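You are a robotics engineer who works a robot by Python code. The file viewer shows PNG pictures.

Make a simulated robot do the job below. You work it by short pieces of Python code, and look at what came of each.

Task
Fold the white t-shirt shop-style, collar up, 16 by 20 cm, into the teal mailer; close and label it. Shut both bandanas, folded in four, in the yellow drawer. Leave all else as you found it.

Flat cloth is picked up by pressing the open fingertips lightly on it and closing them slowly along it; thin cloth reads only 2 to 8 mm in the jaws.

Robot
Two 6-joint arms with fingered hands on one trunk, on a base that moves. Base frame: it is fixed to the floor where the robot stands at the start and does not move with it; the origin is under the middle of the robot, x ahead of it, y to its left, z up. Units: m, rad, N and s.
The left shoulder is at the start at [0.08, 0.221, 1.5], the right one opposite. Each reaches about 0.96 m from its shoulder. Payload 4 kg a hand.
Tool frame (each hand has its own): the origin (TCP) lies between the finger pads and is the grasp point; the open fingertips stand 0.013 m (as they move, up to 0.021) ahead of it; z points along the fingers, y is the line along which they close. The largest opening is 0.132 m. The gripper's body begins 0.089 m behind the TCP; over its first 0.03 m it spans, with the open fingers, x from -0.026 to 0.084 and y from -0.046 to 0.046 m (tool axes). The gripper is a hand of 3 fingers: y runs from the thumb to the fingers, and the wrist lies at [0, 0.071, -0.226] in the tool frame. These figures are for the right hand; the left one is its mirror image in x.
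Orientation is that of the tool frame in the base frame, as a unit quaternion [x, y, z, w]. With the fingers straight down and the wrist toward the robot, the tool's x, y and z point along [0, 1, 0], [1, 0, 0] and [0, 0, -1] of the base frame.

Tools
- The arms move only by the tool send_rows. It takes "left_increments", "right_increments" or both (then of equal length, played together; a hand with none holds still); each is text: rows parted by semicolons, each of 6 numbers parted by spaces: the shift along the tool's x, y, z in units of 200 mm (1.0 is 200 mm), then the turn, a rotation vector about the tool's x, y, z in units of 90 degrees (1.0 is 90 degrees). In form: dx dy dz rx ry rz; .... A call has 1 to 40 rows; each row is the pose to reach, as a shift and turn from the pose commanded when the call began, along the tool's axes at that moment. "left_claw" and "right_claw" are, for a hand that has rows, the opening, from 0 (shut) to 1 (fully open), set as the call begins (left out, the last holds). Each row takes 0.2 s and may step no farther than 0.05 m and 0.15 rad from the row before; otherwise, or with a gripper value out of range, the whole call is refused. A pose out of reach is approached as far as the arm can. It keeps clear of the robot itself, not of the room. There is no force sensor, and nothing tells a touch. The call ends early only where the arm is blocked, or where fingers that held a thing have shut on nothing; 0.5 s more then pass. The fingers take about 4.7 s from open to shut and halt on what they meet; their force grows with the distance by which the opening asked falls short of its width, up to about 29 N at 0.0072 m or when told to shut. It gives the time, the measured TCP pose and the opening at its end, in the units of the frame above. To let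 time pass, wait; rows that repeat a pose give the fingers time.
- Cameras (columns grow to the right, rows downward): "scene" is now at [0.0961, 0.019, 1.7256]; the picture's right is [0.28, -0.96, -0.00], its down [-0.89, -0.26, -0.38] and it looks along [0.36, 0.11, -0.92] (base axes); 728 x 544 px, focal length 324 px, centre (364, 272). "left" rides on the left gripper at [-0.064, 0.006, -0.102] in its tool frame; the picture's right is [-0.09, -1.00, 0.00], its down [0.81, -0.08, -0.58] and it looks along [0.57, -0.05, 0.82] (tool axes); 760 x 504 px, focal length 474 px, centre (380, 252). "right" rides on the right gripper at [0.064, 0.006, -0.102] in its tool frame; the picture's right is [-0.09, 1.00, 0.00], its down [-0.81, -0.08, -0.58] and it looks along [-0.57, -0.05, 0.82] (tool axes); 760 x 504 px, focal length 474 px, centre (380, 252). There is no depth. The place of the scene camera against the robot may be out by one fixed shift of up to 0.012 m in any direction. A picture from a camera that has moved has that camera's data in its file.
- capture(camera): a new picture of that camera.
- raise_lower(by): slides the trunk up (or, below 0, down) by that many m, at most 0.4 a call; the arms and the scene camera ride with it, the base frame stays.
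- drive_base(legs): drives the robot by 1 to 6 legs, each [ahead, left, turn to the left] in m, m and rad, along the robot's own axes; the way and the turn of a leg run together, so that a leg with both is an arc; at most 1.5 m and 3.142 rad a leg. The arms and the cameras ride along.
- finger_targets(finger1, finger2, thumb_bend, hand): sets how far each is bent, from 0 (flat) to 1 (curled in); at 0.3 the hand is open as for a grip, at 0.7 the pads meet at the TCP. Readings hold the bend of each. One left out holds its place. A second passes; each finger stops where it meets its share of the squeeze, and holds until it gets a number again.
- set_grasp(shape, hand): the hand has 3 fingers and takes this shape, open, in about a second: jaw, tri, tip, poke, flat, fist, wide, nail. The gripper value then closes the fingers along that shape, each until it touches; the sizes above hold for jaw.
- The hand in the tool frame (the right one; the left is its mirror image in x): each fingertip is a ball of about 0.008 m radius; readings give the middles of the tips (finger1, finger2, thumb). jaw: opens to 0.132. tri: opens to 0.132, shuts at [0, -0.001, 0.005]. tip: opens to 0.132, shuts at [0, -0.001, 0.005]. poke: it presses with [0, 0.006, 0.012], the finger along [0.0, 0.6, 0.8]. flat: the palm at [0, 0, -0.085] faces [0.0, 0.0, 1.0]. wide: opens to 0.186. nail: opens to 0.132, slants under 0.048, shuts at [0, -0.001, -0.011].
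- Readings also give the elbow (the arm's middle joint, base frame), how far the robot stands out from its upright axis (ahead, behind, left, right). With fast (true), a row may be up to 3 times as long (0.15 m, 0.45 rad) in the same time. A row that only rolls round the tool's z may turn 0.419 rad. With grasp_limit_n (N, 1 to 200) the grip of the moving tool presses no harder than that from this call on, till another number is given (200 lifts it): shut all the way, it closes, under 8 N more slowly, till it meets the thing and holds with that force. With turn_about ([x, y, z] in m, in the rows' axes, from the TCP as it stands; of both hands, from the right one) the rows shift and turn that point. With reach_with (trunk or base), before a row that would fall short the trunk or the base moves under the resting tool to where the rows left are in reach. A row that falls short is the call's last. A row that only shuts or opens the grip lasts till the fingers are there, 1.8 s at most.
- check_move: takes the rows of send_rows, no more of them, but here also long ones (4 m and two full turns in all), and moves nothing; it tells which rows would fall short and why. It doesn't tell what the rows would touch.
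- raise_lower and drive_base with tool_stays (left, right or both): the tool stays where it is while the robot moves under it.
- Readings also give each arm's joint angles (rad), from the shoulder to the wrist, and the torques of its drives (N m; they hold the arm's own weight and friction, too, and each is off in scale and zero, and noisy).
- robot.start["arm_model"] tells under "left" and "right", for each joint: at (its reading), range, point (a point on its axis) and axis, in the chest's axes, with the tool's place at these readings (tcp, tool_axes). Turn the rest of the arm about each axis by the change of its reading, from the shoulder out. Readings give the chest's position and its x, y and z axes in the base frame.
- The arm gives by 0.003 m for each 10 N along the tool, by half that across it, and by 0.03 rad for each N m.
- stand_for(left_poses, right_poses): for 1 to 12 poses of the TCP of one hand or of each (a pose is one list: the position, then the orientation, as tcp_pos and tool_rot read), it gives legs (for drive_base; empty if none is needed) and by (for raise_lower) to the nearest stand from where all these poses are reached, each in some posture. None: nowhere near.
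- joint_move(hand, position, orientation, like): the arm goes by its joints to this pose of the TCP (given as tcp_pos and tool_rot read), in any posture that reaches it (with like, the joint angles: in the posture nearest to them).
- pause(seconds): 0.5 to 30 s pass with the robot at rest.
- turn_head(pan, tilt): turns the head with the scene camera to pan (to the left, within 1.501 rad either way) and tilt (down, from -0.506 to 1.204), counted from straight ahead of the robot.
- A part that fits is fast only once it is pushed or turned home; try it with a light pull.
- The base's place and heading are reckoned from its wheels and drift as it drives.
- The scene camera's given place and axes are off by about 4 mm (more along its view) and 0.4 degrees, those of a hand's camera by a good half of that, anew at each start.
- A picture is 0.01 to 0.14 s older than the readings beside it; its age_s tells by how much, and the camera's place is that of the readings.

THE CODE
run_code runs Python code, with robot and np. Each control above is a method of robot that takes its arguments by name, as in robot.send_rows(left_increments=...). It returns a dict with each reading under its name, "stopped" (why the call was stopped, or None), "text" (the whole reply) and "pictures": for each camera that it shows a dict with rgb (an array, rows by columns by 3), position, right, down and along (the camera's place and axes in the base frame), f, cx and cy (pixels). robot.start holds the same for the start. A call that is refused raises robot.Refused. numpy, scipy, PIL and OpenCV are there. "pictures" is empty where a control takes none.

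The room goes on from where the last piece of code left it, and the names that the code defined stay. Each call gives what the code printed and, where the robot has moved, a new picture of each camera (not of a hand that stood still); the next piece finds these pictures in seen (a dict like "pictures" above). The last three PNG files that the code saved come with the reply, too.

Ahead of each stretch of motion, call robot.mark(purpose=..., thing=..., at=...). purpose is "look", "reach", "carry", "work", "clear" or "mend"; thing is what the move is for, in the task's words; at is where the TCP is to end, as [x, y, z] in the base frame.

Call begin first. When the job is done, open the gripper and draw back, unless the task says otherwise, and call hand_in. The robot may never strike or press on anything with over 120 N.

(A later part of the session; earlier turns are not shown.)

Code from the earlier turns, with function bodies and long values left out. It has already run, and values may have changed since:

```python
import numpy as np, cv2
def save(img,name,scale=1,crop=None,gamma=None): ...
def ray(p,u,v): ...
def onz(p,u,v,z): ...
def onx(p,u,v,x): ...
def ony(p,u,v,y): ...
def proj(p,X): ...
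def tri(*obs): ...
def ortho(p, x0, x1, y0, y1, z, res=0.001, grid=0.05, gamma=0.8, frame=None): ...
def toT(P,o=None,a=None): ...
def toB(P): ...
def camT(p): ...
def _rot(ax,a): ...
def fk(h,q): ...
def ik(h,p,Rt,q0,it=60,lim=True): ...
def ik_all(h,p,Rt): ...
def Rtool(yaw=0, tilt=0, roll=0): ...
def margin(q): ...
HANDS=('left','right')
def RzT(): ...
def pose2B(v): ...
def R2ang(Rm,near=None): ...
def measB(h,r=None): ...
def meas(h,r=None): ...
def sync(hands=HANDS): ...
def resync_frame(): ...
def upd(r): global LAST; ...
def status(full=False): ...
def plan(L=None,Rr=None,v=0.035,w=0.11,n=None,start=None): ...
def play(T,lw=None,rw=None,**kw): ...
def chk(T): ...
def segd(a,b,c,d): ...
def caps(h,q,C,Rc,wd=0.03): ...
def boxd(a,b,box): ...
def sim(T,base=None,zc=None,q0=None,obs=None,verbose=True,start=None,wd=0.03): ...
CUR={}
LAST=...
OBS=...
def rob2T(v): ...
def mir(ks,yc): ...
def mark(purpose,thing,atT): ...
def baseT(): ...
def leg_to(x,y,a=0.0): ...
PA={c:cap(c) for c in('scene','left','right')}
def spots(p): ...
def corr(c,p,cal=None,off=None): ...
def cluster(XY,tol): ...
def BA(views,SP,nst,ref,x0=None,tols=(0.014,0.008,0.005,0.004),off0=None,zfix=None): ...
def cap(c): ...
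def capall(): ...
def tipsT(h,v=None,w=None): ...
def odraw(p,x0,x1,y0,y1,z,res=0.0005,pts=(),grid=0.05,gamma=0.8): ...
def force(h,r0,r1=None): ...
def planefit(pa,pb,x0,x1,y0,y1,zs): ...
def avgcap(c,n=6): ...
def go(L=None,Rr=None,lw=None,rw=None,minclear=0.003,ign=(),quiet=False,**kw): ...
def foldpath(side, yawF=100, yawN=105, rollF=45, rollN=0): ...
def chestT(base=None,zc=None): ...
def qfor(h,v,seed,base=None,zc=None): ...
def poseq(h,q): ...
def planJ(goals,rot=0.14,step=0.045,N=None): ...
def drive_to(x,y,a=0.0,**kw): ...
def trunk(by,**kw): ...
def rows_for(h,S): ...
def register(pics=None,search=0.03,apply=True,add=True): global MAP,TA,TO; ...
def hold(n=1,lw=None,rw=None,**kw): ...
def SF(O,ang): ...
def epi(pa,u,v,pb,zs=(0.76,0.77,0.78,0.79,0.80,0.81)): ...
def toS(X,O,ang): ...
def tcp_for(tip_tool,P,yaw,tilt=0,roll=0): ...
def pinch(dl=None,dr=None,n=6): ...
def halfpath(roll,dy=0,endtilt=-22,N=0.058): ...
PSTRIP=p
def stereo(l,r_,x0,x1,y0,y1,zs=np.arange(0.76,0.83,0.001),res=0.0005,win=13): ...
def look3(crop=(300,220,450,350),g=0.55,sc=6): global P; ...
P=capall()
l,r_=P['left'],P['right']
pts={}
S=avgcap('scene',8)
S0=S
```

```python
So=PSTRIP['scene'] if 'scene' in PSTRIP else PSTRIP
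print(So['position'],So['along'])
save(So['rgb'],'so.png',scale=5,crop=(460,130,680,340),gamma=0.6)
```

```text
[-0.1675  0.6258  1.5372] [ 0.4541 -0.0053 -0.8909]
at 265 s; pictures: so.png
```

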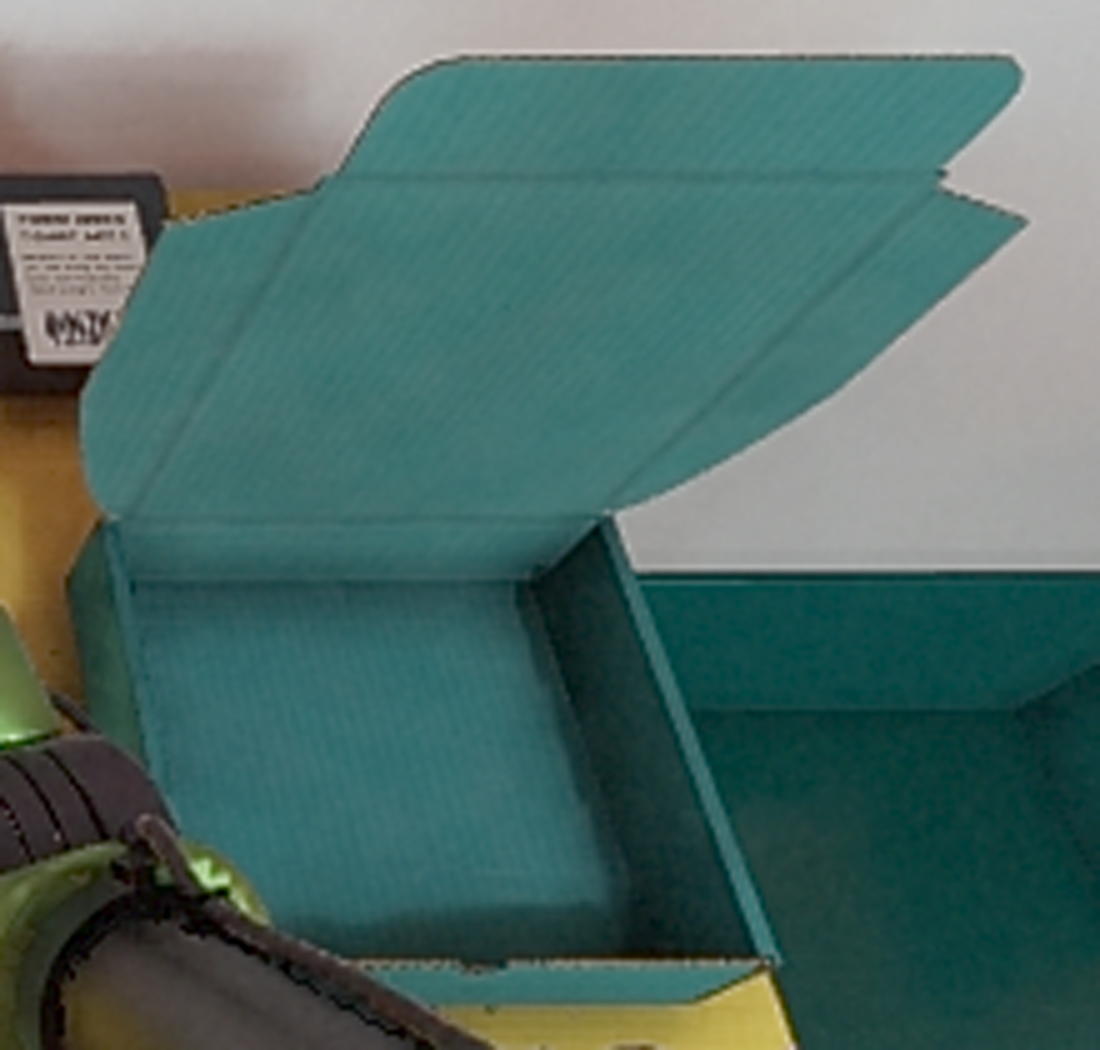

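```python
A=lambda u,v:(So,460+u/5-0.4,130+v/5-0.4); B_=lambda u,v:(S0,280+u/5-0.4,130+v/5-0.4)
for nm,a,b in[('L flap tip',(165,224),(50,221)),('R flap tip',(1030,222),(910,219)),('lid TL',(325,177),(173,174)),('lid TR',(947,173),(792,172)),('L flap root',(312,190),(167,187)),('R flap root',(938,185),(792,184)),('tuck TL',(455,58),(215,58)),('tuck TR',(1005,57),(762,56)),('R flap knee',(838,388),(850,395)),('front R',(778,963),(766,960)),('notch',(487,968),(478,966))]:
    print(nm,tri(A(*a),B_(*b)))
print('hinge L',onz(*A(120,518),0.824),'hinge R',onz(*A(600,515),0.824))
print('crease L',onx(*A(135,510),0.302),onx(*A(318,200),0.302),'crease R',onx(*A(610,505),0.302),onx(*A(925,195),0.302))
print('L flap edge',[np.round(onx(*A(u,v),0.302),3) for u,v in[(105,513),(88,480),(80,430),(88,375),(125,295)]])
```

```text
L flap tip (array([0.3076, 0.3584, 1.0383]), [0.0, 0.0])
R flap tip (array([0.3029, 0.0084, 1.0414]), [0.0004, 0.0004])
lid TL (array([0.3069, 0.3046, 1.0642]), [0.0, 0.0])
lid TR (array([0.3046, 0.0611, 1.0662]), [0.0001, 0.0001])
L flap root (array([0.3055, 0.3076, 1.0587]), [0.0, 0.0])
R flap root (array([0.3044, 0.0599, 1.06  ]), [0.0001, 0.0001])
tuck TL (array([0.308 , 0.2818, 1.12  ]), [0.0005, 0.0005])
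tuck TR (array([0.3055, 0.0832, 1.1215]), [0.0001, 0.0001])
R flap knee (array([0.3032, 0.0066, 0.9309]), [0.0018, 0.0018])
front R (array([0.0605, 0.0516, 0.8283]), [0.0004, 0.0004])
notch (array([0.0602, 0.1825, 0.8247]), [0.0, 0.0])
hinge L [0.3074 0.3061 0.824 ] hinge R [0.3069 0.0531 0.824 ]
crease L [0.302  0.3044 0.8394] [0.302  0.3052 1.0568] crease R [0.302  0.0593 0.8405] [0.302  0.0639 1.0572]
L flap edge [array([0.302, 0.319, 0.837]), array([0.302, 0.337, 0.866]), array([0.302, 0.354, 0.908]), array([0.302, 0.363, 0.949]), array([0.302, 0.364, 1.002])]
at 265 s; pictures: none, as the robot has not moved
```

```python
HX,HZ=0.3045,0.826; YL,YR=0.305,0.061; YC=(YL+YR)/2
def flap_pose(h,phi,lam=35,s=0.198,w=0.034,back=0.0,thumb_in=True,th=90,near=None,skew=0):
    sg=1 if h=='left' else -1
    ph=np.radians(phi); t=np.radians(th)
    e=np.array([-np.cos(t),0,np.sin(t)]); o=np.array([np.sin(t),0,np.cos(t)]); side=np.array([0,sg,0.])
    d=-np.sin(ph)*o+np.cos(ph)*side; n=np.cos(ph)*o+np.sin(ph)*side
    la=np.radians(lam); z=-(np.cos(la)*e+np.sin(la)*d); y=n if thumb_in else -n
    k=np.radians(skew); z,y=np.cos(k)*z+np.sin(k)*n,( np.cos(k)*n-np.sin(k)*z)*(1 if thumb_in else -1)
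    Rm=np.c_[np.cross(y,z),y,z]
    C0=np.array([HX,YL if sg>0 else YR,HZ]); p=C0+s*e+w*d-(0.005+back)*z
    return np.r_[p,R2ang(Rm,near)]
for zc in(1.309,1.42,1.52):
  for ti in(True,False):
    for lam in(20,40):
        print('zc',zc,'thumb in',ti,'lam',lam)
        C_,Rc=chestT(None,zc)
        for phi in(0,60,120):
            v=flap_pose('left',phi,lam,thumb_in=ti)
            sols=ik_all('left',Rc.T@(v[:3]-C_),Rc.T@Rtool(*v[3:]))
            print('   ',phi,np.round(v[3:]),[(np.round(q,1).tolist(),round(float(margin(q)),2)) for q in sols][:3])
```

```text
zc 1.309 thumb in True lam 20
    0 [  0.  -0. -20.] []
    60 [ 58.  17. -10.] []
    120 [122.  17.  10.] [([-0.3, 0.4, 0.0, 2.2, 0.2, -1.8, 2.4], 0.16)]
zc 1.309 thumb in True lam 40
    0 [  0.  -0. -40.] []
    60 [ 53.  34. -23.] []
    120 [127.  34.  23.] [([-0.5, 0.2, 0.0, 2.3, -0.1, -1.6, 2.3], 0.24)]
zc 1.309 thumb in False lam 20
    0 [180.  -0. -20.] [([-0.0, 0.4, 0.0, 2.1, 0.3, -1.8, -2.8], 0.17)]
    60 [-122.   17.  -10.] [([-0.3, 0.4, 0.0, 2.2, -0.7, -2.0, -2.1], 0.01), ([-0.3, 0.4, 0.0, 2.2, 2.4, 2.0, 1.0], 0.01)]
    120 [-58.  17.  10.] []
zc 1.309 thumb in False lam 40
    0 [180.  -0. -40.] [([0.1, 0.4, 0.0, 2.0, 0.6, -1.6, -2.7], 0.29), ([0.1, 0.4, 0.0, 2.0, -2.5, 1.6, 0.4], 0.33)]
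    60 [-127.   34.  -23.] [([-0.3, 0.1, 0.0, 2.4, -0.6, -1.7, -1.8], 0.17), ([-0.3, 0.1, 0.0, 2.4, 2.6, 1.7, 1.3], 0.17)]
    120 [-53.  34.  23.] []
zc 1.42 thumb in True lam 20
    0 [  0.  -0. -20.] []
    60 [ 58.  17. -10.] []
    120 [122.  17.  10.] [([-0.3, 0.1, 0.0, 2.1, 0.2, -1.5, 2.4], 0.45)]
zc 1.42 thumb in True lam 40
    0 [  0.  -0. -40.] []
    60 [ 53.  34. -23.] [([0.1, 0.1, 0.0, 2.1, -2.1, 1.9, -2.0], 0.15), ([0.1, 0.1, 0.0, 2.1, 1.0, -1.9, 1.2], 0.15)]
    120 [127.  34.  23.] [([-0.5, -0.0, 0.0, 2.2, -0.1, -1.2, 2.3], 0.39)]
zc 1.42 thumb in False lam 20
    0 [180.  -0. -20.] [([-0.0, 0.2, 0.0, 2.0, 0.2, -1.5, -2.9], 0.09)]
    60 [-122.   17.  -10.] [([-0.3, 0.2, 0.0, 2.1, -0.6, -1.7, -1.9], 0.26), ([-0.3, 0.2, 0.0, 2.1, 2.5, 1.7, 1.2], 0.26)]
    120 [-58.  17.  10.] []
zc 1.42 thumb in False lam 40
    0 [180.  -0. -40.] [([0.1, 0.2, 0.0, 1.9, 0.6, -1.4, -2.9], 0.11), ([0.1, 0.2, 0.0, 1.9, -2.5, 1.4, 0.2], 0.34)]
    60 [-127.   34.  -23.] [([-0.3, -0.1, 0.0, 2.2, -0.6, -1.4, -1.6], 0.33), ([-0.3, -0.1, 0.0, 2.2, 2.6, 1.4, 1.5], 0.28)]
    120 [-53.  34.  23.] []
zc 1.52 thumb in True lam 20
    0 [  0.  -0. -20.] []
    60 [ 58.  17. -10.] [([-0.0, 0.2, 0.0, 1.8, 0.8, -1.9, 1.2], 0.1), ([-0.0, 0.2, 0.0, 1.8, -2.3, 1.9, -1.9], 0.1)]
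    120 [122.  17.  10.] [([-0.3, 0.0, 0.0, 1.9, 0.2, -1.2, 2.3], 0.63)]
zc 1.52 thumb in True lam 40
    0 [  0.  -0. -40.] []
    60 [ 53.  34. -23.] [([0.1, -0.0, 0.0, 1.9, -2.2, 1.7, -2.2], 0.32), ([0.1, -0.0, 0.0, 1.9, 1.0, -1.7, 0.9], 0.32)]
    120 [127.  34.  23.] [([-0.5, -0.1, 0.0, 2.0, -0.1, -0.9, 2.3], 0.61)]
zc 1.52 thumb in False lam 20
    0 [180.  -0. -20.] [([-0.0, 0.1, 0.0, 1.8, 0.3, -1.2, -3.0], 0.02)]
    60 [-122.   17.  -10.] [([-0.3, 0.0, 0.0, 1.9, -0.6, -1.5, -1.7], 0.5), ([-0.3, 0.0, 0.0, 1.9, 2.5, 1.5, 1.4], 0.35)]
    120 [-58.  17.  10.] []
zc 1.52 thumb in False lam 40
    0 [180.  -0. -40.] [([0.1, 0.1, 0.0, 1.7, -2.5, 1.2, 0.1], 0.4)]
    60 [-127.   34.  -23.] [([-0.3, -0.2, 0.0, 2.0, -0.6, -1.1, -1.5], 0.55), ([-0.3, -0.2, 0.0, 2.0, 2.5, 1.1, 1.7], 0.34)]
    120 [-53.  34.  23.] []
at 265 s; pictures: none, as the robot has not moved
```

```python
from scipy.optimize import brentq
def tips_tool(h,g):
    a=g/2+0.008; sg=1 if h=='right' else -1
    return np.array([[0.012*sg,a,0.005],[-0.012*sg,a,0.005],[0,-a-0.001,0.004]])
def fork(phi,yaw,tilt,roll,g=0.014,w=0.040,s=0.195,off=0.0095,back=0):
    """left hand; thumb centre on the flap's outer face"""
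    ph=np.radians(phi); d=np.array([-np.sin(ph),np.cos(ph),0]); n=np.array([np.cos(ph),np.sin(ph),0])
    C0=np.array([HX+0.0008,YL,HZ+s]); Rm=Rtool(yaw,tilt,roll); tt=tips_tool('left',g)
    p=C0+w*d+off*n-Rm@tt[2]-back*Rm[:,2]
    F=p+tt[:2]@Rm.T-C0
    return np.r_[p,yaw,tilt,roll],(-F@n-0.0095),F@d
for phi,tilt,roll in[(0,15,-28),(15,20,-26),(30,25,-23),(45,30,-20),(55,30,-20)]:
    yw=brentq(lambda y:fork(phi,y,tilt,roll)[1].min(),-178+phi,-120+phi); v,gap,wf=fork(phi,yw,tilt,roll)
    print(phi,np.round(v,3),gap,wf)
for phi in(80,100,115,125): print(phi,fork(phi,-92,30,-20))
for yw in(-185,-180,-175,-170): print(yw,fork(0,yw,8,-30,off=0.015))
```

```text
0 [   0.301    0.338    1.025 -148.017   15.     -28.   ] [0.0123 0.    ] [0.0301 0.0136]
15 [   0.292    0.336    1.026 -133.748   20.     -26.   ] [0.0125 0.    ] [0.0302 0.0141]
30 [   0.285    0.332    1.027 -119.216   25.     -23.   ] [0.0128 0.    ] [0.0305 0.0147]
45 [   0.278    0.326    1.028 -104.571   30.     -20.   ] [ 0.013 -0.   ] [0.031  0.0156]
55 [  0.275   0.322   1.029 -95.754  30.    -20.   ] [ 0.0134 -0.    ] [0.0326 0.0167]
80 (array([  0.2651,   0.3074,   1.0295, -92.    ,  30.    , -20.    ]), array([0.0137, 0.0068]), array([0.0452, 0.0254]))
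100 (array([  0.2618,   0.2935,   1.0295, -92.    ,  30.    , -20.    ]), array([0.0099, 0.0102]), array([0.0561, 0.0351]))
115 (array([  0.2625,   0.2828,   1.0295, -92.    ,  30.    , -20.    ]), array([0.0047, 0.0105]), array([0.063 , 0.0428]))
125 (array([  0.2646,   0.2759,   1.0295, -92.    ,  30.    , -20.    ]), array([0.0004, 0.0096]), array([0.0668, 0.0479]))
-185 (array([   0.304 ,    0.3471,    1.0218, -185.    ,    8.    ,  -30.    ]), array([0.0049, 0.007 ]), array([0.0501, 0.0293]))
-180 (array([   0.3039,    0.3459,    1.0225, -180.    ,    8.    ,  -30.    ]), array([0.0061, 0.0061]), array([0.0477, 0.027 ]))
-175 (array([   0.304 ,    0.3447,    1.0232, -175.    ,    8.    ,  -30.    ]), array([0.007 , 0.0049]), array([0.0453, 0.0247]))
-170 (array([   0.3041,    0.3435,    1.0239, -170.    ,    8.    ,  -30.    ]), array([0.0077, 0.0035]), array([0.0428, 0.0226]))
at 265 s; pictures: none, as the robot has not moved
```

```python
OBS['lid']=((0.302,0.06,0.826),(0.309,0.306,1.122)); OBS['flaps']=((0.302,0.005,0.85),(0.309,0.36,1.05))
OBS['shirt']=((0.08,0.088,0.76),(0.285,0.265,0.80))
pre=fork(0,-180,8,-30,off=0.015,back=0.045)[0]; ins=fork(0,-176,9,-30,off=0.0145)[0]
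tw=[]
for phi,tilt,roll in[(0,15,-28),(15,20,-26),(30,25,-23),(45,30,-20),(57,30,-20)]:
    yw=brentq(lambda y:fork(phi,y,tilt,roll)[1].min(),-178+phi,-120+phi); tw.append(fork(phi,yw,tilt,roll)[0])
tw+= [fork(p,-92,30,-20,w=0.038)[0] for p in(80,102,123)]
print(np.round(pre,3),np.round(tw,3))
for by in(0.13,0.18):
    zc=1.3092+by; st={h:CUR[h]+[0,0,by,0,0,0] for h in HANDS}
    Lk=[[0.205,0.345,1.055,-180,6,-18],pre]
    Ta=plan(Lk,mir(Lk,YC),start=st); qa,_,_=sim(Ta,zc=zc,wd=0.03)
    st={h:Ta[h][-1] for h in HANDS}; Lk=[ins]+tw
    Tb=plan(Lk,mir(Lk,YC),start=st,v=0.015); qb,_,_=sim(Tb,zc=zc,q0=qa,wd=0.014,obs={k:v for k,v in OBS.items() if k!='flaps'})
```

```text
[   0.298    0.368    1.061 -180.       8.     -30.   ] [[   0.301    0.338    1.025 -148.017   15.     -28.   ]
 [   0.292    0.336    1.026 -133.748   20.     -26.   ]
 [   0.285    0.332    1.027 -119.216   25.     -23.   ]
 [   0.278    0.326    1.028 -104.571   30.     -20.   ]
 [   0.274    0.321    1.029  -94.054   30.     -20.   ]
 [   0.267    0.307    1.029  -92.      30.     -20.   ]
 [   0.264    0.292    1.029  -92.      30.     -20.   ]
 [   0.266    0.278    1.029  -92.      30.     -20.   ]]
Traceback (most recent call last):
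  File "code121", line 12, in <module>
    Ta=plan(Lk,mir(Lk,YC),start=st); qa,_,_=sim(Ta,zc=zc,wd=0.03)
ValueError: The length of `y` along `axis`=0 doesn't match the length of `x`
at 265 s; pictures: none, as the robot has not moved
```

```python
def mr(ks,yc=None):
    yc=YC if yc is None else yc
    return [np.array([k[0],2*yc-k[1],k[2],-k[3],k[4],-k[5]],float) for k in ks]
for by in(0.13,0.18):
    zc=1.3092+by; st={h:CUR[h]+[0,0,by,0,0,0] for h in HANDS}
    Lk=[[0.205,0.345,1.055,-180,6,-18],pre]
    Ta=plan(Lk,mr(Lk),start=st); qa,_,_=sim(Ta,zc=zc,wd=0.03)
    st={h:Ta[h][-1] for h in HANDS}; Lk=[ins]+tw
    Tb=plan(Lk,mr(Lk),start=st,v=0.015); qb,_,_=sim(Tb,zc=zc,q0=qa,wd=0.014,obs={k:v for k,v in OBS.items() if k!='flaps'})
```

```text
rows 7
  left {'err': 0.0, 'marg': 0.09, 'dq': 0.149, 'j4': 2.067, 'at': (6, 7)} q [ 0.11  0.15  0.    2.07  0.44 -1.36 -2.91]
  right {'err': 0.005, 'marg': 0.0, 'dq': 0.157, 'j4': 2.039, 'at': (3, 7)} q [ 0.25  0.17  0.    2.04  0.54 -1.4  -3.  ]
  clear {'lid': (0.048, 5, 'right', 'th'), 'flaps': (0.001, 5, 'left', 'th')}
rows 21
  left {'err': 0.0, 'marg': 0.099, 'dq': 0.152, 'j4': 2.007, 'at': (0, 7)} q [-0.42  0.1   0.    2.1  -0.57 -1.89 -1.18]
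  right {'err': 0.001, 'marg': 0.0, 'dq': 0.151, 'j4': 1.99, 'at': (0, 7)} q [-0.28  0.05  0.    2.16 -0.52 -1.84 -1.28]
  clear {'arms': (0.074, 20, 'wrist', 'wrist'), 'lid': (0.012, 8, 'right', 'f')}
rows 7
  left {'err': 0.0, 'marg': 0.024, 'dq': 0.157, 'j4': 1.982, 'at': (6, 7)} q [ 0.11  0.08  0.    1.98  0.46 -1.23 -2.98]
  right {'err': 0.028, 'marg': 0.0, 'dq': 0.165, 'j4': 1.954, 'at': (2, 7)} q [ 0.25  0.11  0.    1.95  0.56 -1.28 -3.  ]
  clear {'lid': (0.044, 5, 'right', 'th'), 'flaps': (0.001, 5, 'left', 'th')}
rows 21
  left {'err': 0.0, 'marg': 0.035, 'dq': 0.171, 'j4': 1.909, 'at': (0, 7)} q [-0.42  0.04  0.    2.01 -0.55 -1.77 -1.1 ]
  right {'err': 0.025, 'marg': 0.0, 'dq': 0.169, 'j4': 1.893, 'at': (0, 7)} q [-0.28 -0.01  0.    2.06 -0.5  -1.71 -1.21]
  clear {'arms': (0.075, 20, 'wrist', 'wrist'), 'lid': (0.012, 8, 'right', 'f')}
at 265 s; pictures: none, as the robot has not moved
```

```python
pre=fork(0,-167,15,-30,off=0.0135,back=0.05)[0]; ins,gap,_=fork(0,-165,15,-30,off=0.013); print(gap)
by=0.13; zc=1.3092+by; st={h:CUR[h]+[0,0,by,0,0,0] for h in HANDS}
Lk=[[0.215,0.355,1.065,-171,11,-20],pre]
Ta=plan(Lk,mr(Lk),start=st); qa,res,mind=sim(Ta,zc=zc,wd=0.03)
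st={h:Ta[h][-1] for h in HANDS}; Lk2=[ins]+tw
Tb=plan(Lk2,mr(Lk2),start=st,v=0.015); qb,res2,_=sim(Tb,zc=zc,q0=qa,wd=0.014,obs={k:v for k,v in OBS.items() if k!='flaps'})
if min(res[h]['marg'] for h in res)>0.02 and min(res2[h]['marg'] for h in res2)>0.04 and min(m[0] for m in mind.values())>0.005:
    mark('reach','teal mailer',[pre[0],YC,pre[2]])
    trunk(by)
    go(Lk,mr(Lk),lw=0.014,rw=0.014,n=[6,5])
    P=capall()
```

```text
[0.0092 0.0032]
rows 7
  left {'err': 0.0, 'marg': 0.188, 'dq': 0.138, 'j4': 2.168, 'at': (3, 4)} q [ 0.06  0.07  0.    2.17  0.22 -1.3  -2.64]
  right {'err': 0.0, 'marg': 0.12, 'dq': 0.141, 'j4': 2.149, 'at': (2, 7)} q [ 0.21  0.08  0.    2.15  0.34 -1.33 -2.76]
  clear {'lid': (0.048, 6, 'left', 'f'), 'flaps': (0.008, 6, 'right', 'th')}
rows 20
  left {'err': 0.0, 'marg': 0.114, 'dq': 0.136, 'j4': 2.062, 'at': (19, 6)} q [-0.42  0.1   0.    2.1  -0.57 -1.89 -1.18]
  right {'err': 0.0, 'marg': 0.163, 'dq': 0.14, 'j4': 2.055, 'at': (19, 6)} q [-0.28  0.05  0.    2.16 -0.52 -1.84 -1.28]
  clear {'arms': (0.074, 19, 'wrist', 'wrist'), 'lid': (0.012, 7, 'left', 'f')}
left T [0.1749 0.2558 1.0038] [-180.   -0.   -4.] err mm [0. 0. 0.] w 0.0751 bend [0.65, 0.65, 0.3]
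right T [0.1749 0.1033 1.0045] [179.1  -0.    4.1] err mm [0. 0. 0.] w 0.0758 bend [0.66, 0.66, 0.3]
t 266.7 base T [-0.271   0.2106] 0.0015 chest z 1.4396
rows 11
  left {'err': 0.0, 'marg': 0.185, 'dq': 0.098, 'j4': 2.167, 'at': (4, 4)} q [ 0.06  0.06  0.    2.17  0.22 -1.3  -2.64]
  right {'err': 0.0, 'marg': 0.121, 'dq': 0.1, 'j4': 2.148, 'at': (3, 7)} q [ 0.21  0.08  0.    2.15  0.34 -1.33 -2.76]
  clear {'lid': (0.047, 10, 'right', 'f'), 'flaps': (0.006, 10, 'right', 'th')}
left T [0.2896 0.3666 1.0664] [-166.9   15.3  -30. ] err mm [-0.2  0.6  1.9] w 0.0146 bend [0.66, 0.66, 0.65]
right T [0.2896 0.0005 1.0651] [167.1  15.1  29.9] err mm [-0.2  0.5  0.6] w 0.0134 bend [0.66, 0.66, 0.66]
t 269.4 base T [-0.271   0.2106] 0.0015 chest z 1.4394
at 269 s; pictures: scene, right, left
```

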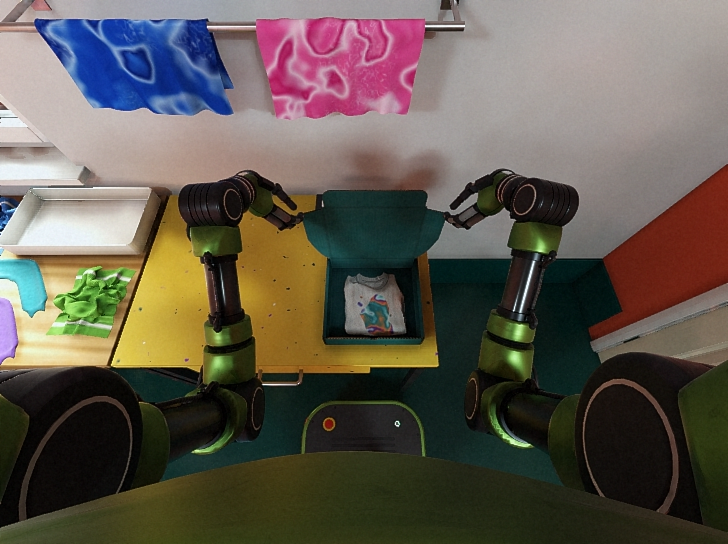

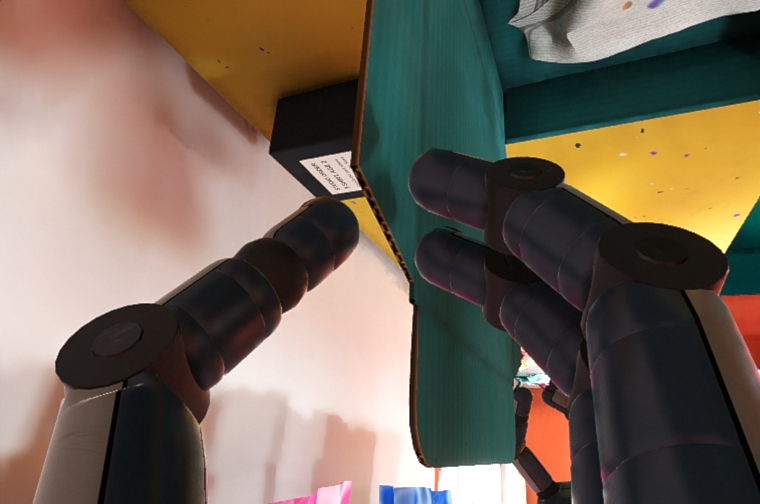

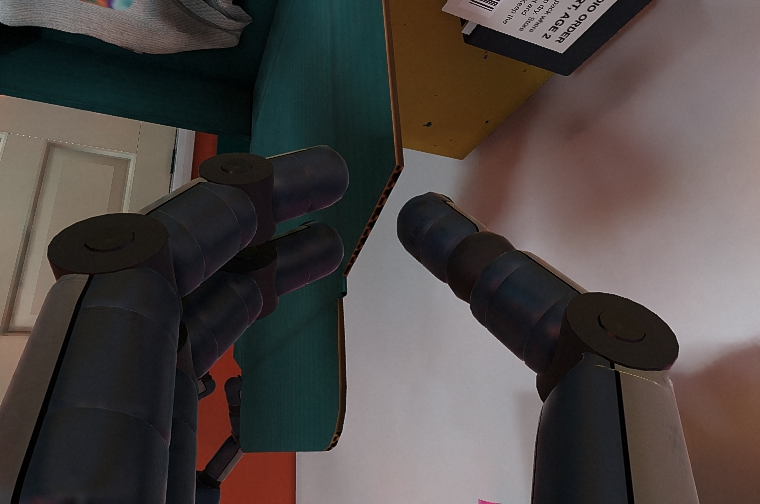

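```python
PF=capall(); PF['scene']=avgcap('scene',5); l,r_=PF['left'],PF['right']
print('L corner',ony(l,400,166,0.358),tri((l,400,166),A(165,224)),'root',ony(l,344,274,0.307),'low',ony(l,390,0,0.358))
print('R corner',ony(r_,355,166,0.008),tri((r_,355,166),B_(910,219)),'root',ony(r_,411,282,0.06),'low',ony(r_,370,0,0.008))
print('tuck L',ony(l,338,440,0.295),'tuck R',ony(r_,416,455,0.07))
print(tipsT('left'),tipsT('right'))
save(l['rgb'],'l.png',scale=3,crop=(420,0,680,120),gamma=0.6); save(r_['rgb'],'r.png',scale=5,crop=(260,60,400,220),gamma=0.6)
```

```text
L corner [0.3044 0.358  1.0387] (array([0.3037, 0.3603, 1.0411]), [0.001, 0.001]) root [0.3035 0.307  1.0571] low [0.3062 0.358  0.9672]
R corner [0.3043 0.008  1.037 ] (array([0.3047, 0.0073, 1.0384]), [0.0012, 0.0012]) root [0.3044 0.06   1.0564] low [0.3046 0.008  0.9684]
tuck L [0.3035 0.295  1.1167] tuck R [0.3039 0.07   1.1164]
[[0.2756 0.3696 1.0542]
 [0.2796 0.3494 1.0671]
 [0.3059 0.3703 1.0646]] [[ 0.2758 -0.0031  1.053 ]
 [ 0.2795  0.0169  1.0657]
 [ 0.3056 -0.0028  1.0634]]
at 269 s; pictures: l.png, r.png
```

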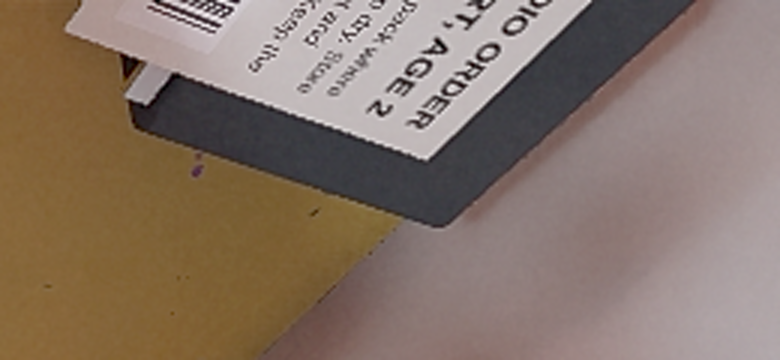

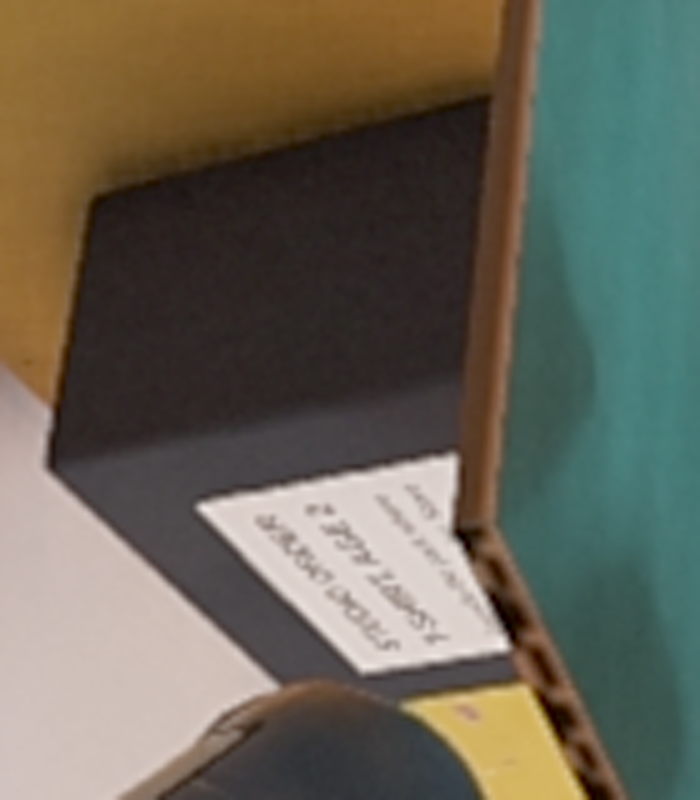

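```python
HX=0.3035
ins=fork(0,-165,15,-30,off=0.013)[0]
mid=fork(0,-167,15,-30,off=0.0135,back=0.036)[0]; mid[0]=fork(0,-167,15,-30,off=0.0135)[0][0]
tw=[]
for phi,tilt,roll in[(0,16,-28),(15,20,-26),(30,25,-23),(45,30,-20),(57,30,-20)]:
    yw=brentq(lambda y:fork(phi,y,tilt,roll)[1].min(),-178+phi,-120+phi); tw.append(fork(phi,yw,tilt,roll)[0])
Lk=[mid,ins]+tw
robot.send_rows  # (no call)
mark('work','teal mailer',[tw[-1][0],YC,tw[-1][2]])
r0=LAST
go(Lk,mr(Lk),v=0.014,ign=('flaps',))
P=capall(); save(avgcap('scene',4)['rgb'],'s.png',scale=5,crop=(280,160,480,360),gamma=0.6)
```

```text
rows 17
  left {'err': 0.0, 'marg': 0.183, 'dq': 0.138, 'j4': 2.066, 'at': (16, 6)} q [-0.31  0.07  0.    2.13 -0.53 -1.82 -1.29]
  right {'err': 0.0, 'marg': 0.234, 'dq': 0.142, 'j4': 2.059, 'at': (16, 6)} q [-0.16  0.04  0.    2.17 -0.47 -1.77 -1.4 ]
  clear {'lid': (0.013, 7, 'right', 'f'), 'flaps': (-0.009, 8, 'left', 'th')}
left T [0.2721 0.3226 1.0306] [-93.9  30.2 -19.6] err mm [-0.8  1.8  1.4] w 0.0149 bend [0.66, 0.65, 0.65]
right T [0.2728 0.0437 1.0303] [93.9 30.4 19.6] err mm [-0.2 -1.6  1.1] w 0.0146 bend [0.66, 0.65, 0.65]
t 273.5 base T [-0.271   0.2106] 0.0015 chest z 1.4394
at 274 s; pictures: scene, right, left, s.png
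```

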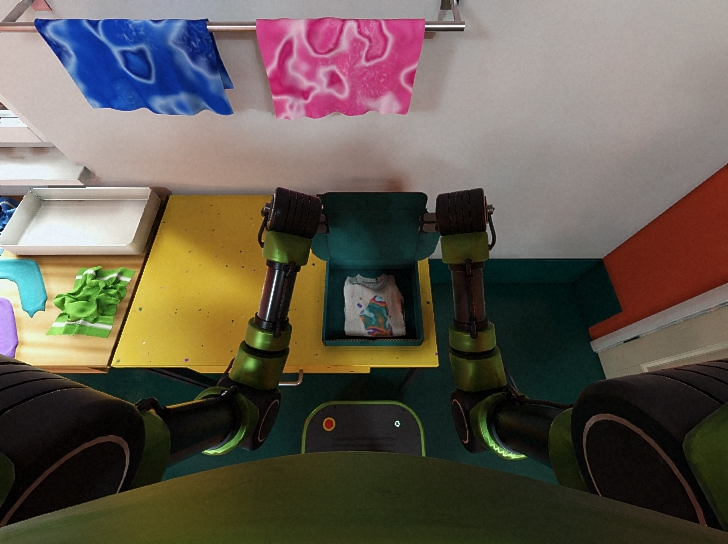

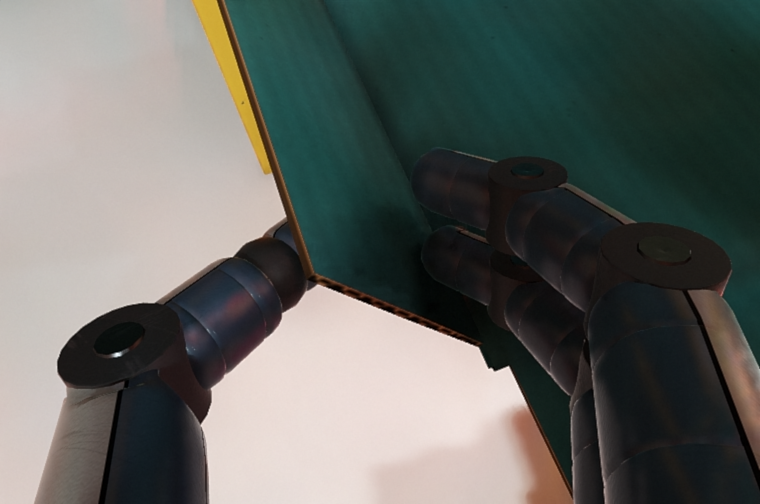

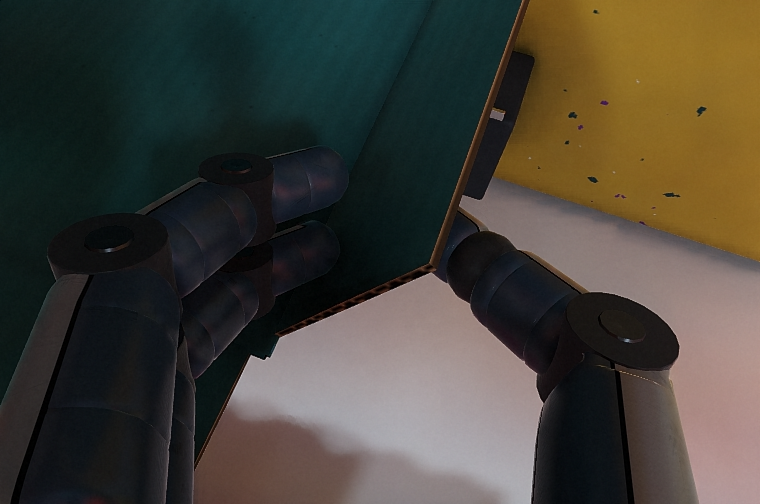

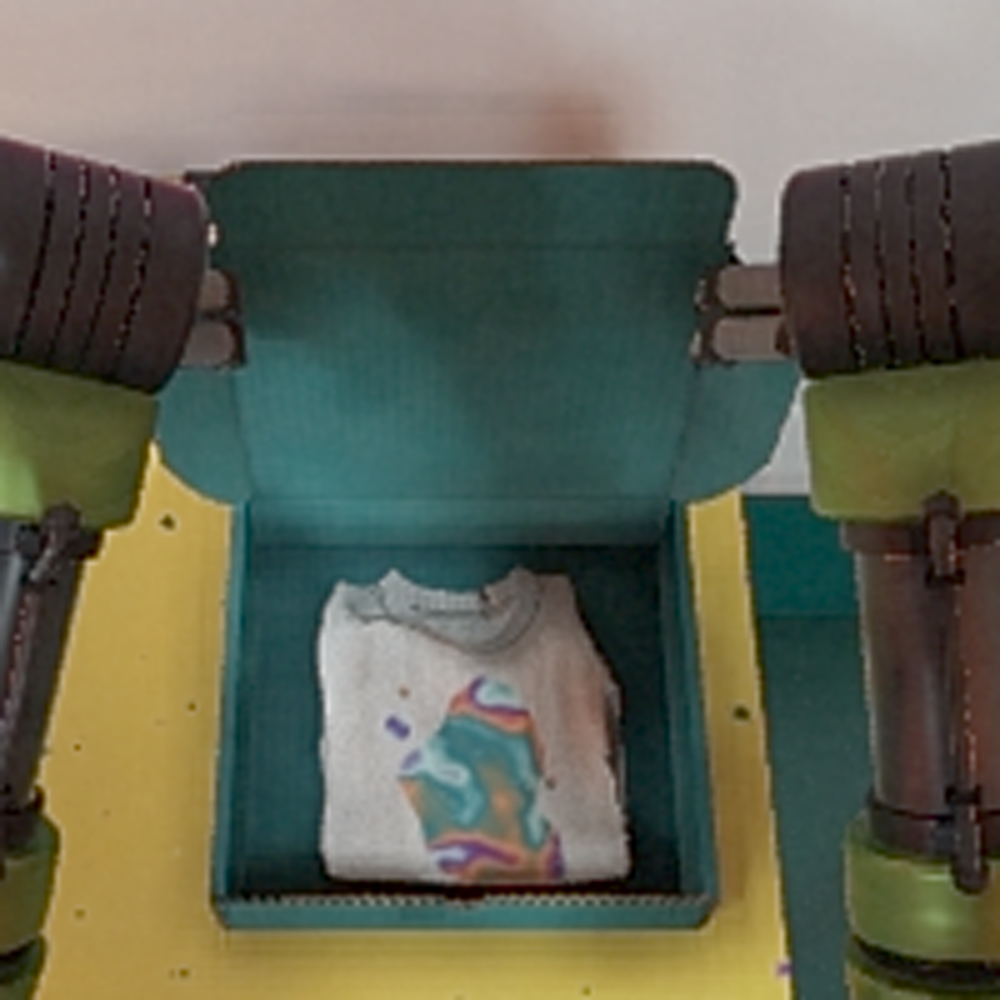

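```python
l,r_=P['left'],P['right']; S=avgcap('scene',5)
a=onz(l,432,266,1.039); b=onz(l,277,336,1.058); print('L',a,b,np.degrees(np.arctan2(b[0]-a[0],a[1]-b[1])),np.linalg.norm((a-b)[:2]))
a=onz(r_,312,277,1.038); b=onz(r_,482,345,1.057); print('R',a,b,np.degrees(np.arctan2(b[0]-a[0],b[1]-a[1])),np.linalg.norm((a-b)[:2]))
print(tipsT('left'),tipsT('right'))
print(force('left',r0),force('right',r0))
save(odraw(PF['scene'],0.02,0.34,0.02,0.34,0.826,res=0.0005,grid=0.02,gamma=0.6),'o0.png');save(odraw(S,0.02,0.34,0.02,0.34,0.826,res=0.0005,grid=0.02,gamma=0.6),'o1.png')
```

```text
L [0.2612 0.3408 1.039 ] [0.3083 0.3017 1.058 ] 50.32579686142292 0.06127512001510951
R [0.2647 0.0237 1.038 ] [0.3156 0.0662 1.057 ] 50.09386822013024 0.06634549378215052
[[0.2634 0.307  1.0245]
 [0.2843 0.3064 1.0381]
 [0.2747 0.3369 1.0222]] [[0.2645 0.0608 1.0242]
 [0.2851 0.0602 1.0361]
 [0.2758 0.029  1.0211]]
[-0.8  3.3  0.7] [-0.1 -4.   0.2]
at 274 s; pictures: o0.png, o1.png
```

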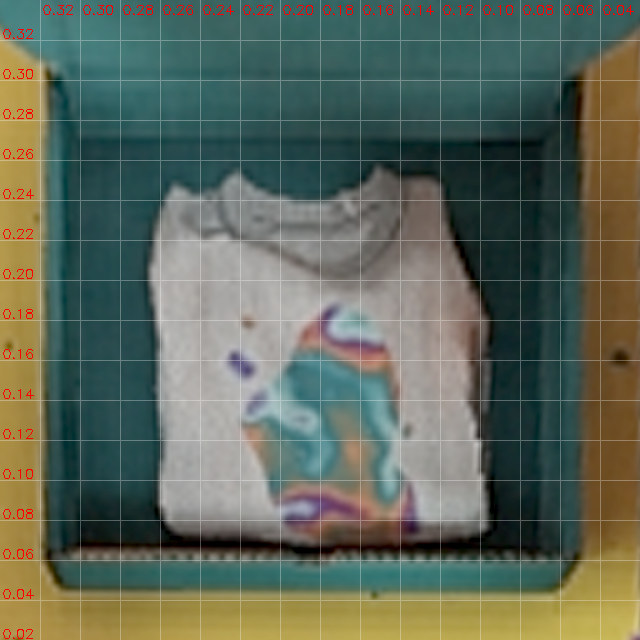

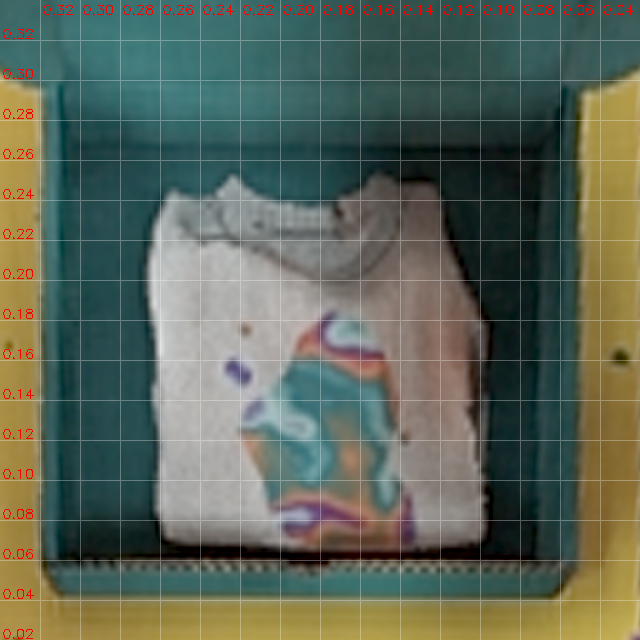

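```python
HX=0.3015
Lk=[fork(p,-92,30,-20,w=0.039)[0] for p in(72,90,107,124)]
mark('work','teal mailer',[Lk[-1][0],YC,Lk[-1][2]])
go(Lk,mr(Lk),v=0.009,ign=('flaps',))
P=capall(); S=avgcap('scene',4); save(S['rgb'],'s.png',scale=5,crop=(280,160,480,360),gamma=0.6)
print(force('left',r0),force('right',r0))
```

```text
rows 7
  left {'err': 0.0, 'marg': 0.11, 'dq': 0.024, 'j4': 2.107, 'at': (6, 6)} q [-0.43  0.09  0.    2.11 -0.57 -1.9  -1.17]
  right {'err': 0.0, 'marg': 0.16, 'dq': 0.034, 'j4': 2.165, 'at': (6, 6)} q [-0.29  0.04  0.    2.16 -0.52 -1.85 -1.28]
  clear {'arms': (0.072, 6, 'wrist', 'wrist'), 'lid': (0.019, 0, 'right', 'f'), 'flaps': (0.019, 0, 'right', 'f')}
left T [0.2622 0.2777 1.0308] [-91.8  30.1 -19.8] err mm [0.  0.6 1.3] w 0.0142 bend [0.66, 0.66, 0.66]
right T [0.2624 0.0892 1.0305] [92.1 30.  19.8] err mm [0.2 0.3 1. ] w 0.0127 bend [0.66, 0.65, 0.67]
t 275.7 base T [-0.2709  0.2106] 0.0015 chest z 1.4394
[-4.4  0.7  2.1] [-0.4  0.1  1.4]
at 276 s; pictures: scene, right, left, s.png
```

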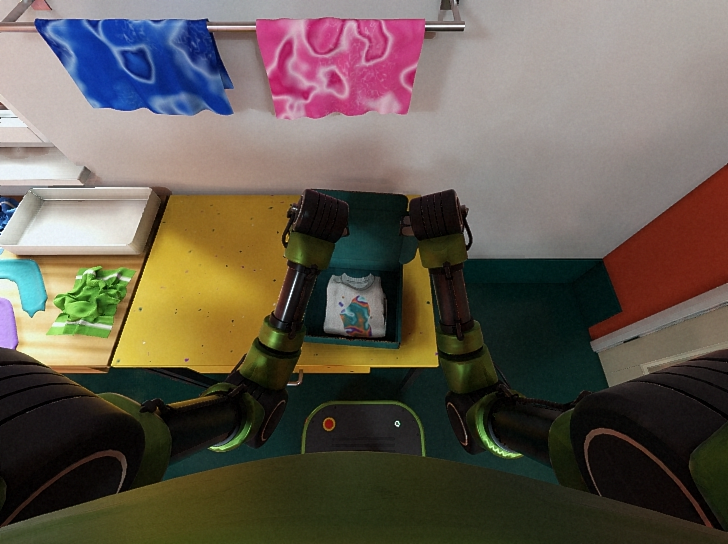

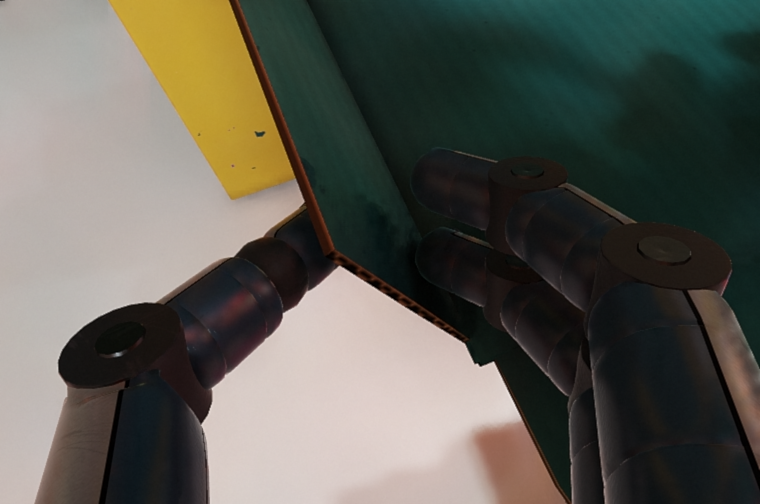

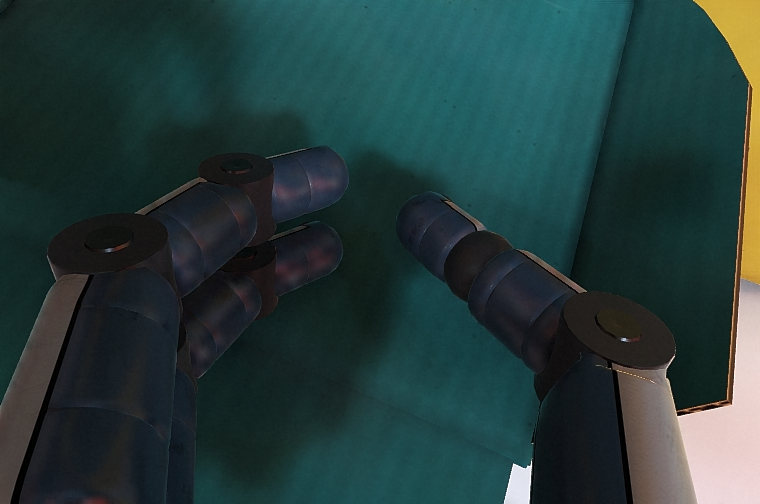

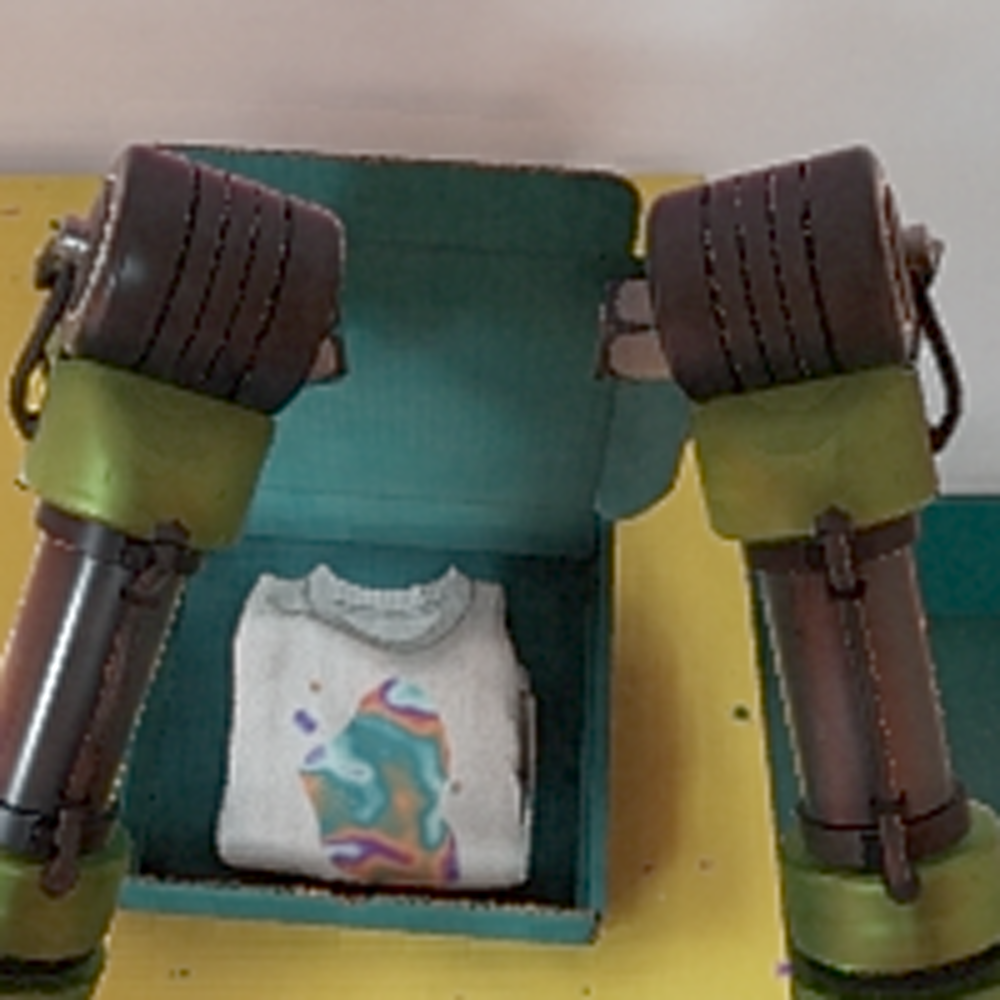

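```python
l,r_=P['left'],P['right']
save(odraw(S,0.02,0.36,0.04,0.42,0.826,res=0.0005,grid=0.02,gamma=0.6),'o1.png')
save(l['rgb'],'l.png',gamma=0.6); save(r_['rgb'],'r.png',gamma=0.6)
print(l['position'],r_['position'])
for z in(1.039,1.041):
    print('L tip',onz(l,733,403,z),'R tip',onz(r_,331,256,z))
print('L knee',onz(l,751,88,0.94),'L crease low',onz(l,632,0,0.90),'lid TL',onz(l,527,465,1.065),'R root',onz(r_,467,340,1.059),'lid TR',onz(r_,478,365,1.065))
print(tipsT('left'),tipsT('right'))
```

```text
[0.1511 0.2953 1.0851] [0.1562 0.073  1.0825]
L tip [0.2626 0.3732 1.039 ] R tip [0.2449 0.0745 1.039 ]
L tip [0.2578 0.3698 1.041 ] R tip [0.2408 0.0745 1.041 ]
L knee [0.2572 0.369  0.94  ] L crease low [0.2669 0.3307 0.9   ] lid TL [0.3002 0.3424 1.065 ] R root [0.2783 0.1003 1.059 ] lid TR [0.2847 0.1014 1.065 ]
[[0.2539 0.2618 1.0252]
 [0.2748 0.2645 1.0372]
 [0.2645 0.2901 1.0235]] [[0.2545 0.1066 1.0249]
 [0.2752 0.1053 1.0365]
 [0.2646 0.0785 1.0245]]
at 276 s; pictures: o1.png, l.png, r.png
```

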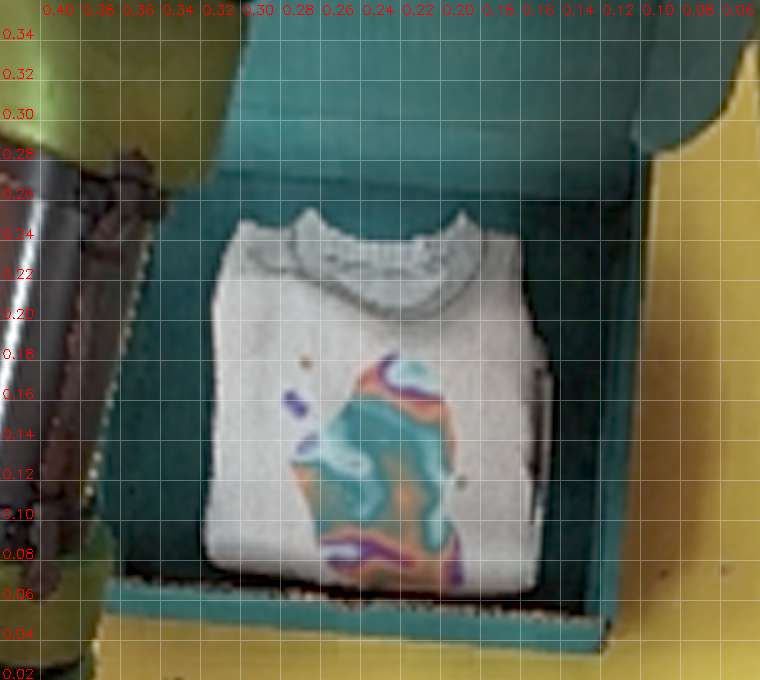

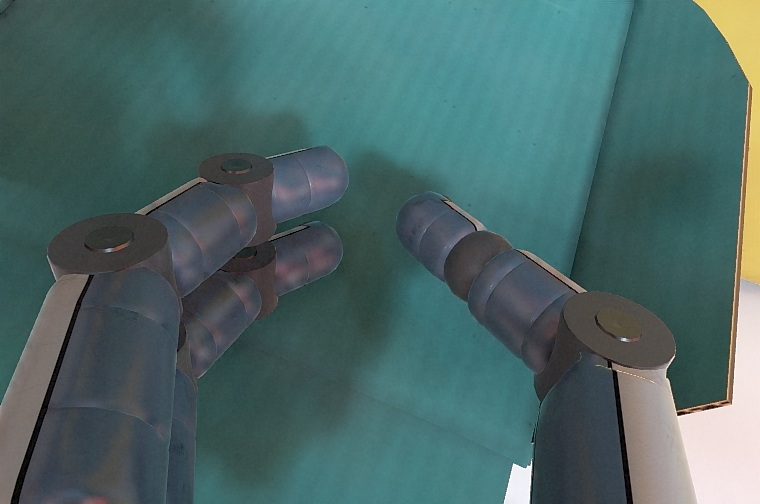

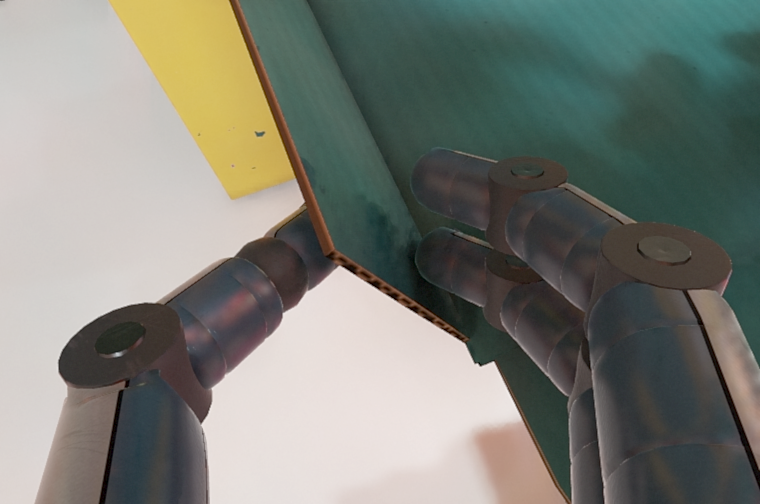

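```python
mark('mend','teal mailer',CUR['right'][:3])
upd(robot.finger_targets(thumb_bend=0.45,hand='right')); status()
P=capall(); S=avgcap('scene',4); l,r_=P['left'],P['right']
save(odraw(S,0.02,0.36,0.04,0.42,0.826,res=0.0005,grid=0.02,gamma=0.6),'o1.png')
save(l['rgb'],'l.png',gamma=0.6); save(r_['rgb'],'r.png',gamma=0.6)
```

```text
left T [0.2623 0.2778 1.0306] [-91.9  30.  -19.9] err mm [0.1 0.7 1.1] w 0.0139 bend [0.66, 0.66, 0.66]
right T [0.2617 0.0892 1.0307] [92.2 29.9 19.9] err mm [-0.5  0.3  1.2] w 0.0516 bend [0.66, 0.66, 0.45]
t 278.1 base T [-0.2709  0.2106] 0.0015 chest z 1.4394
at 278 s; pictures: scene, right, o1.png, l.png, r.png
```

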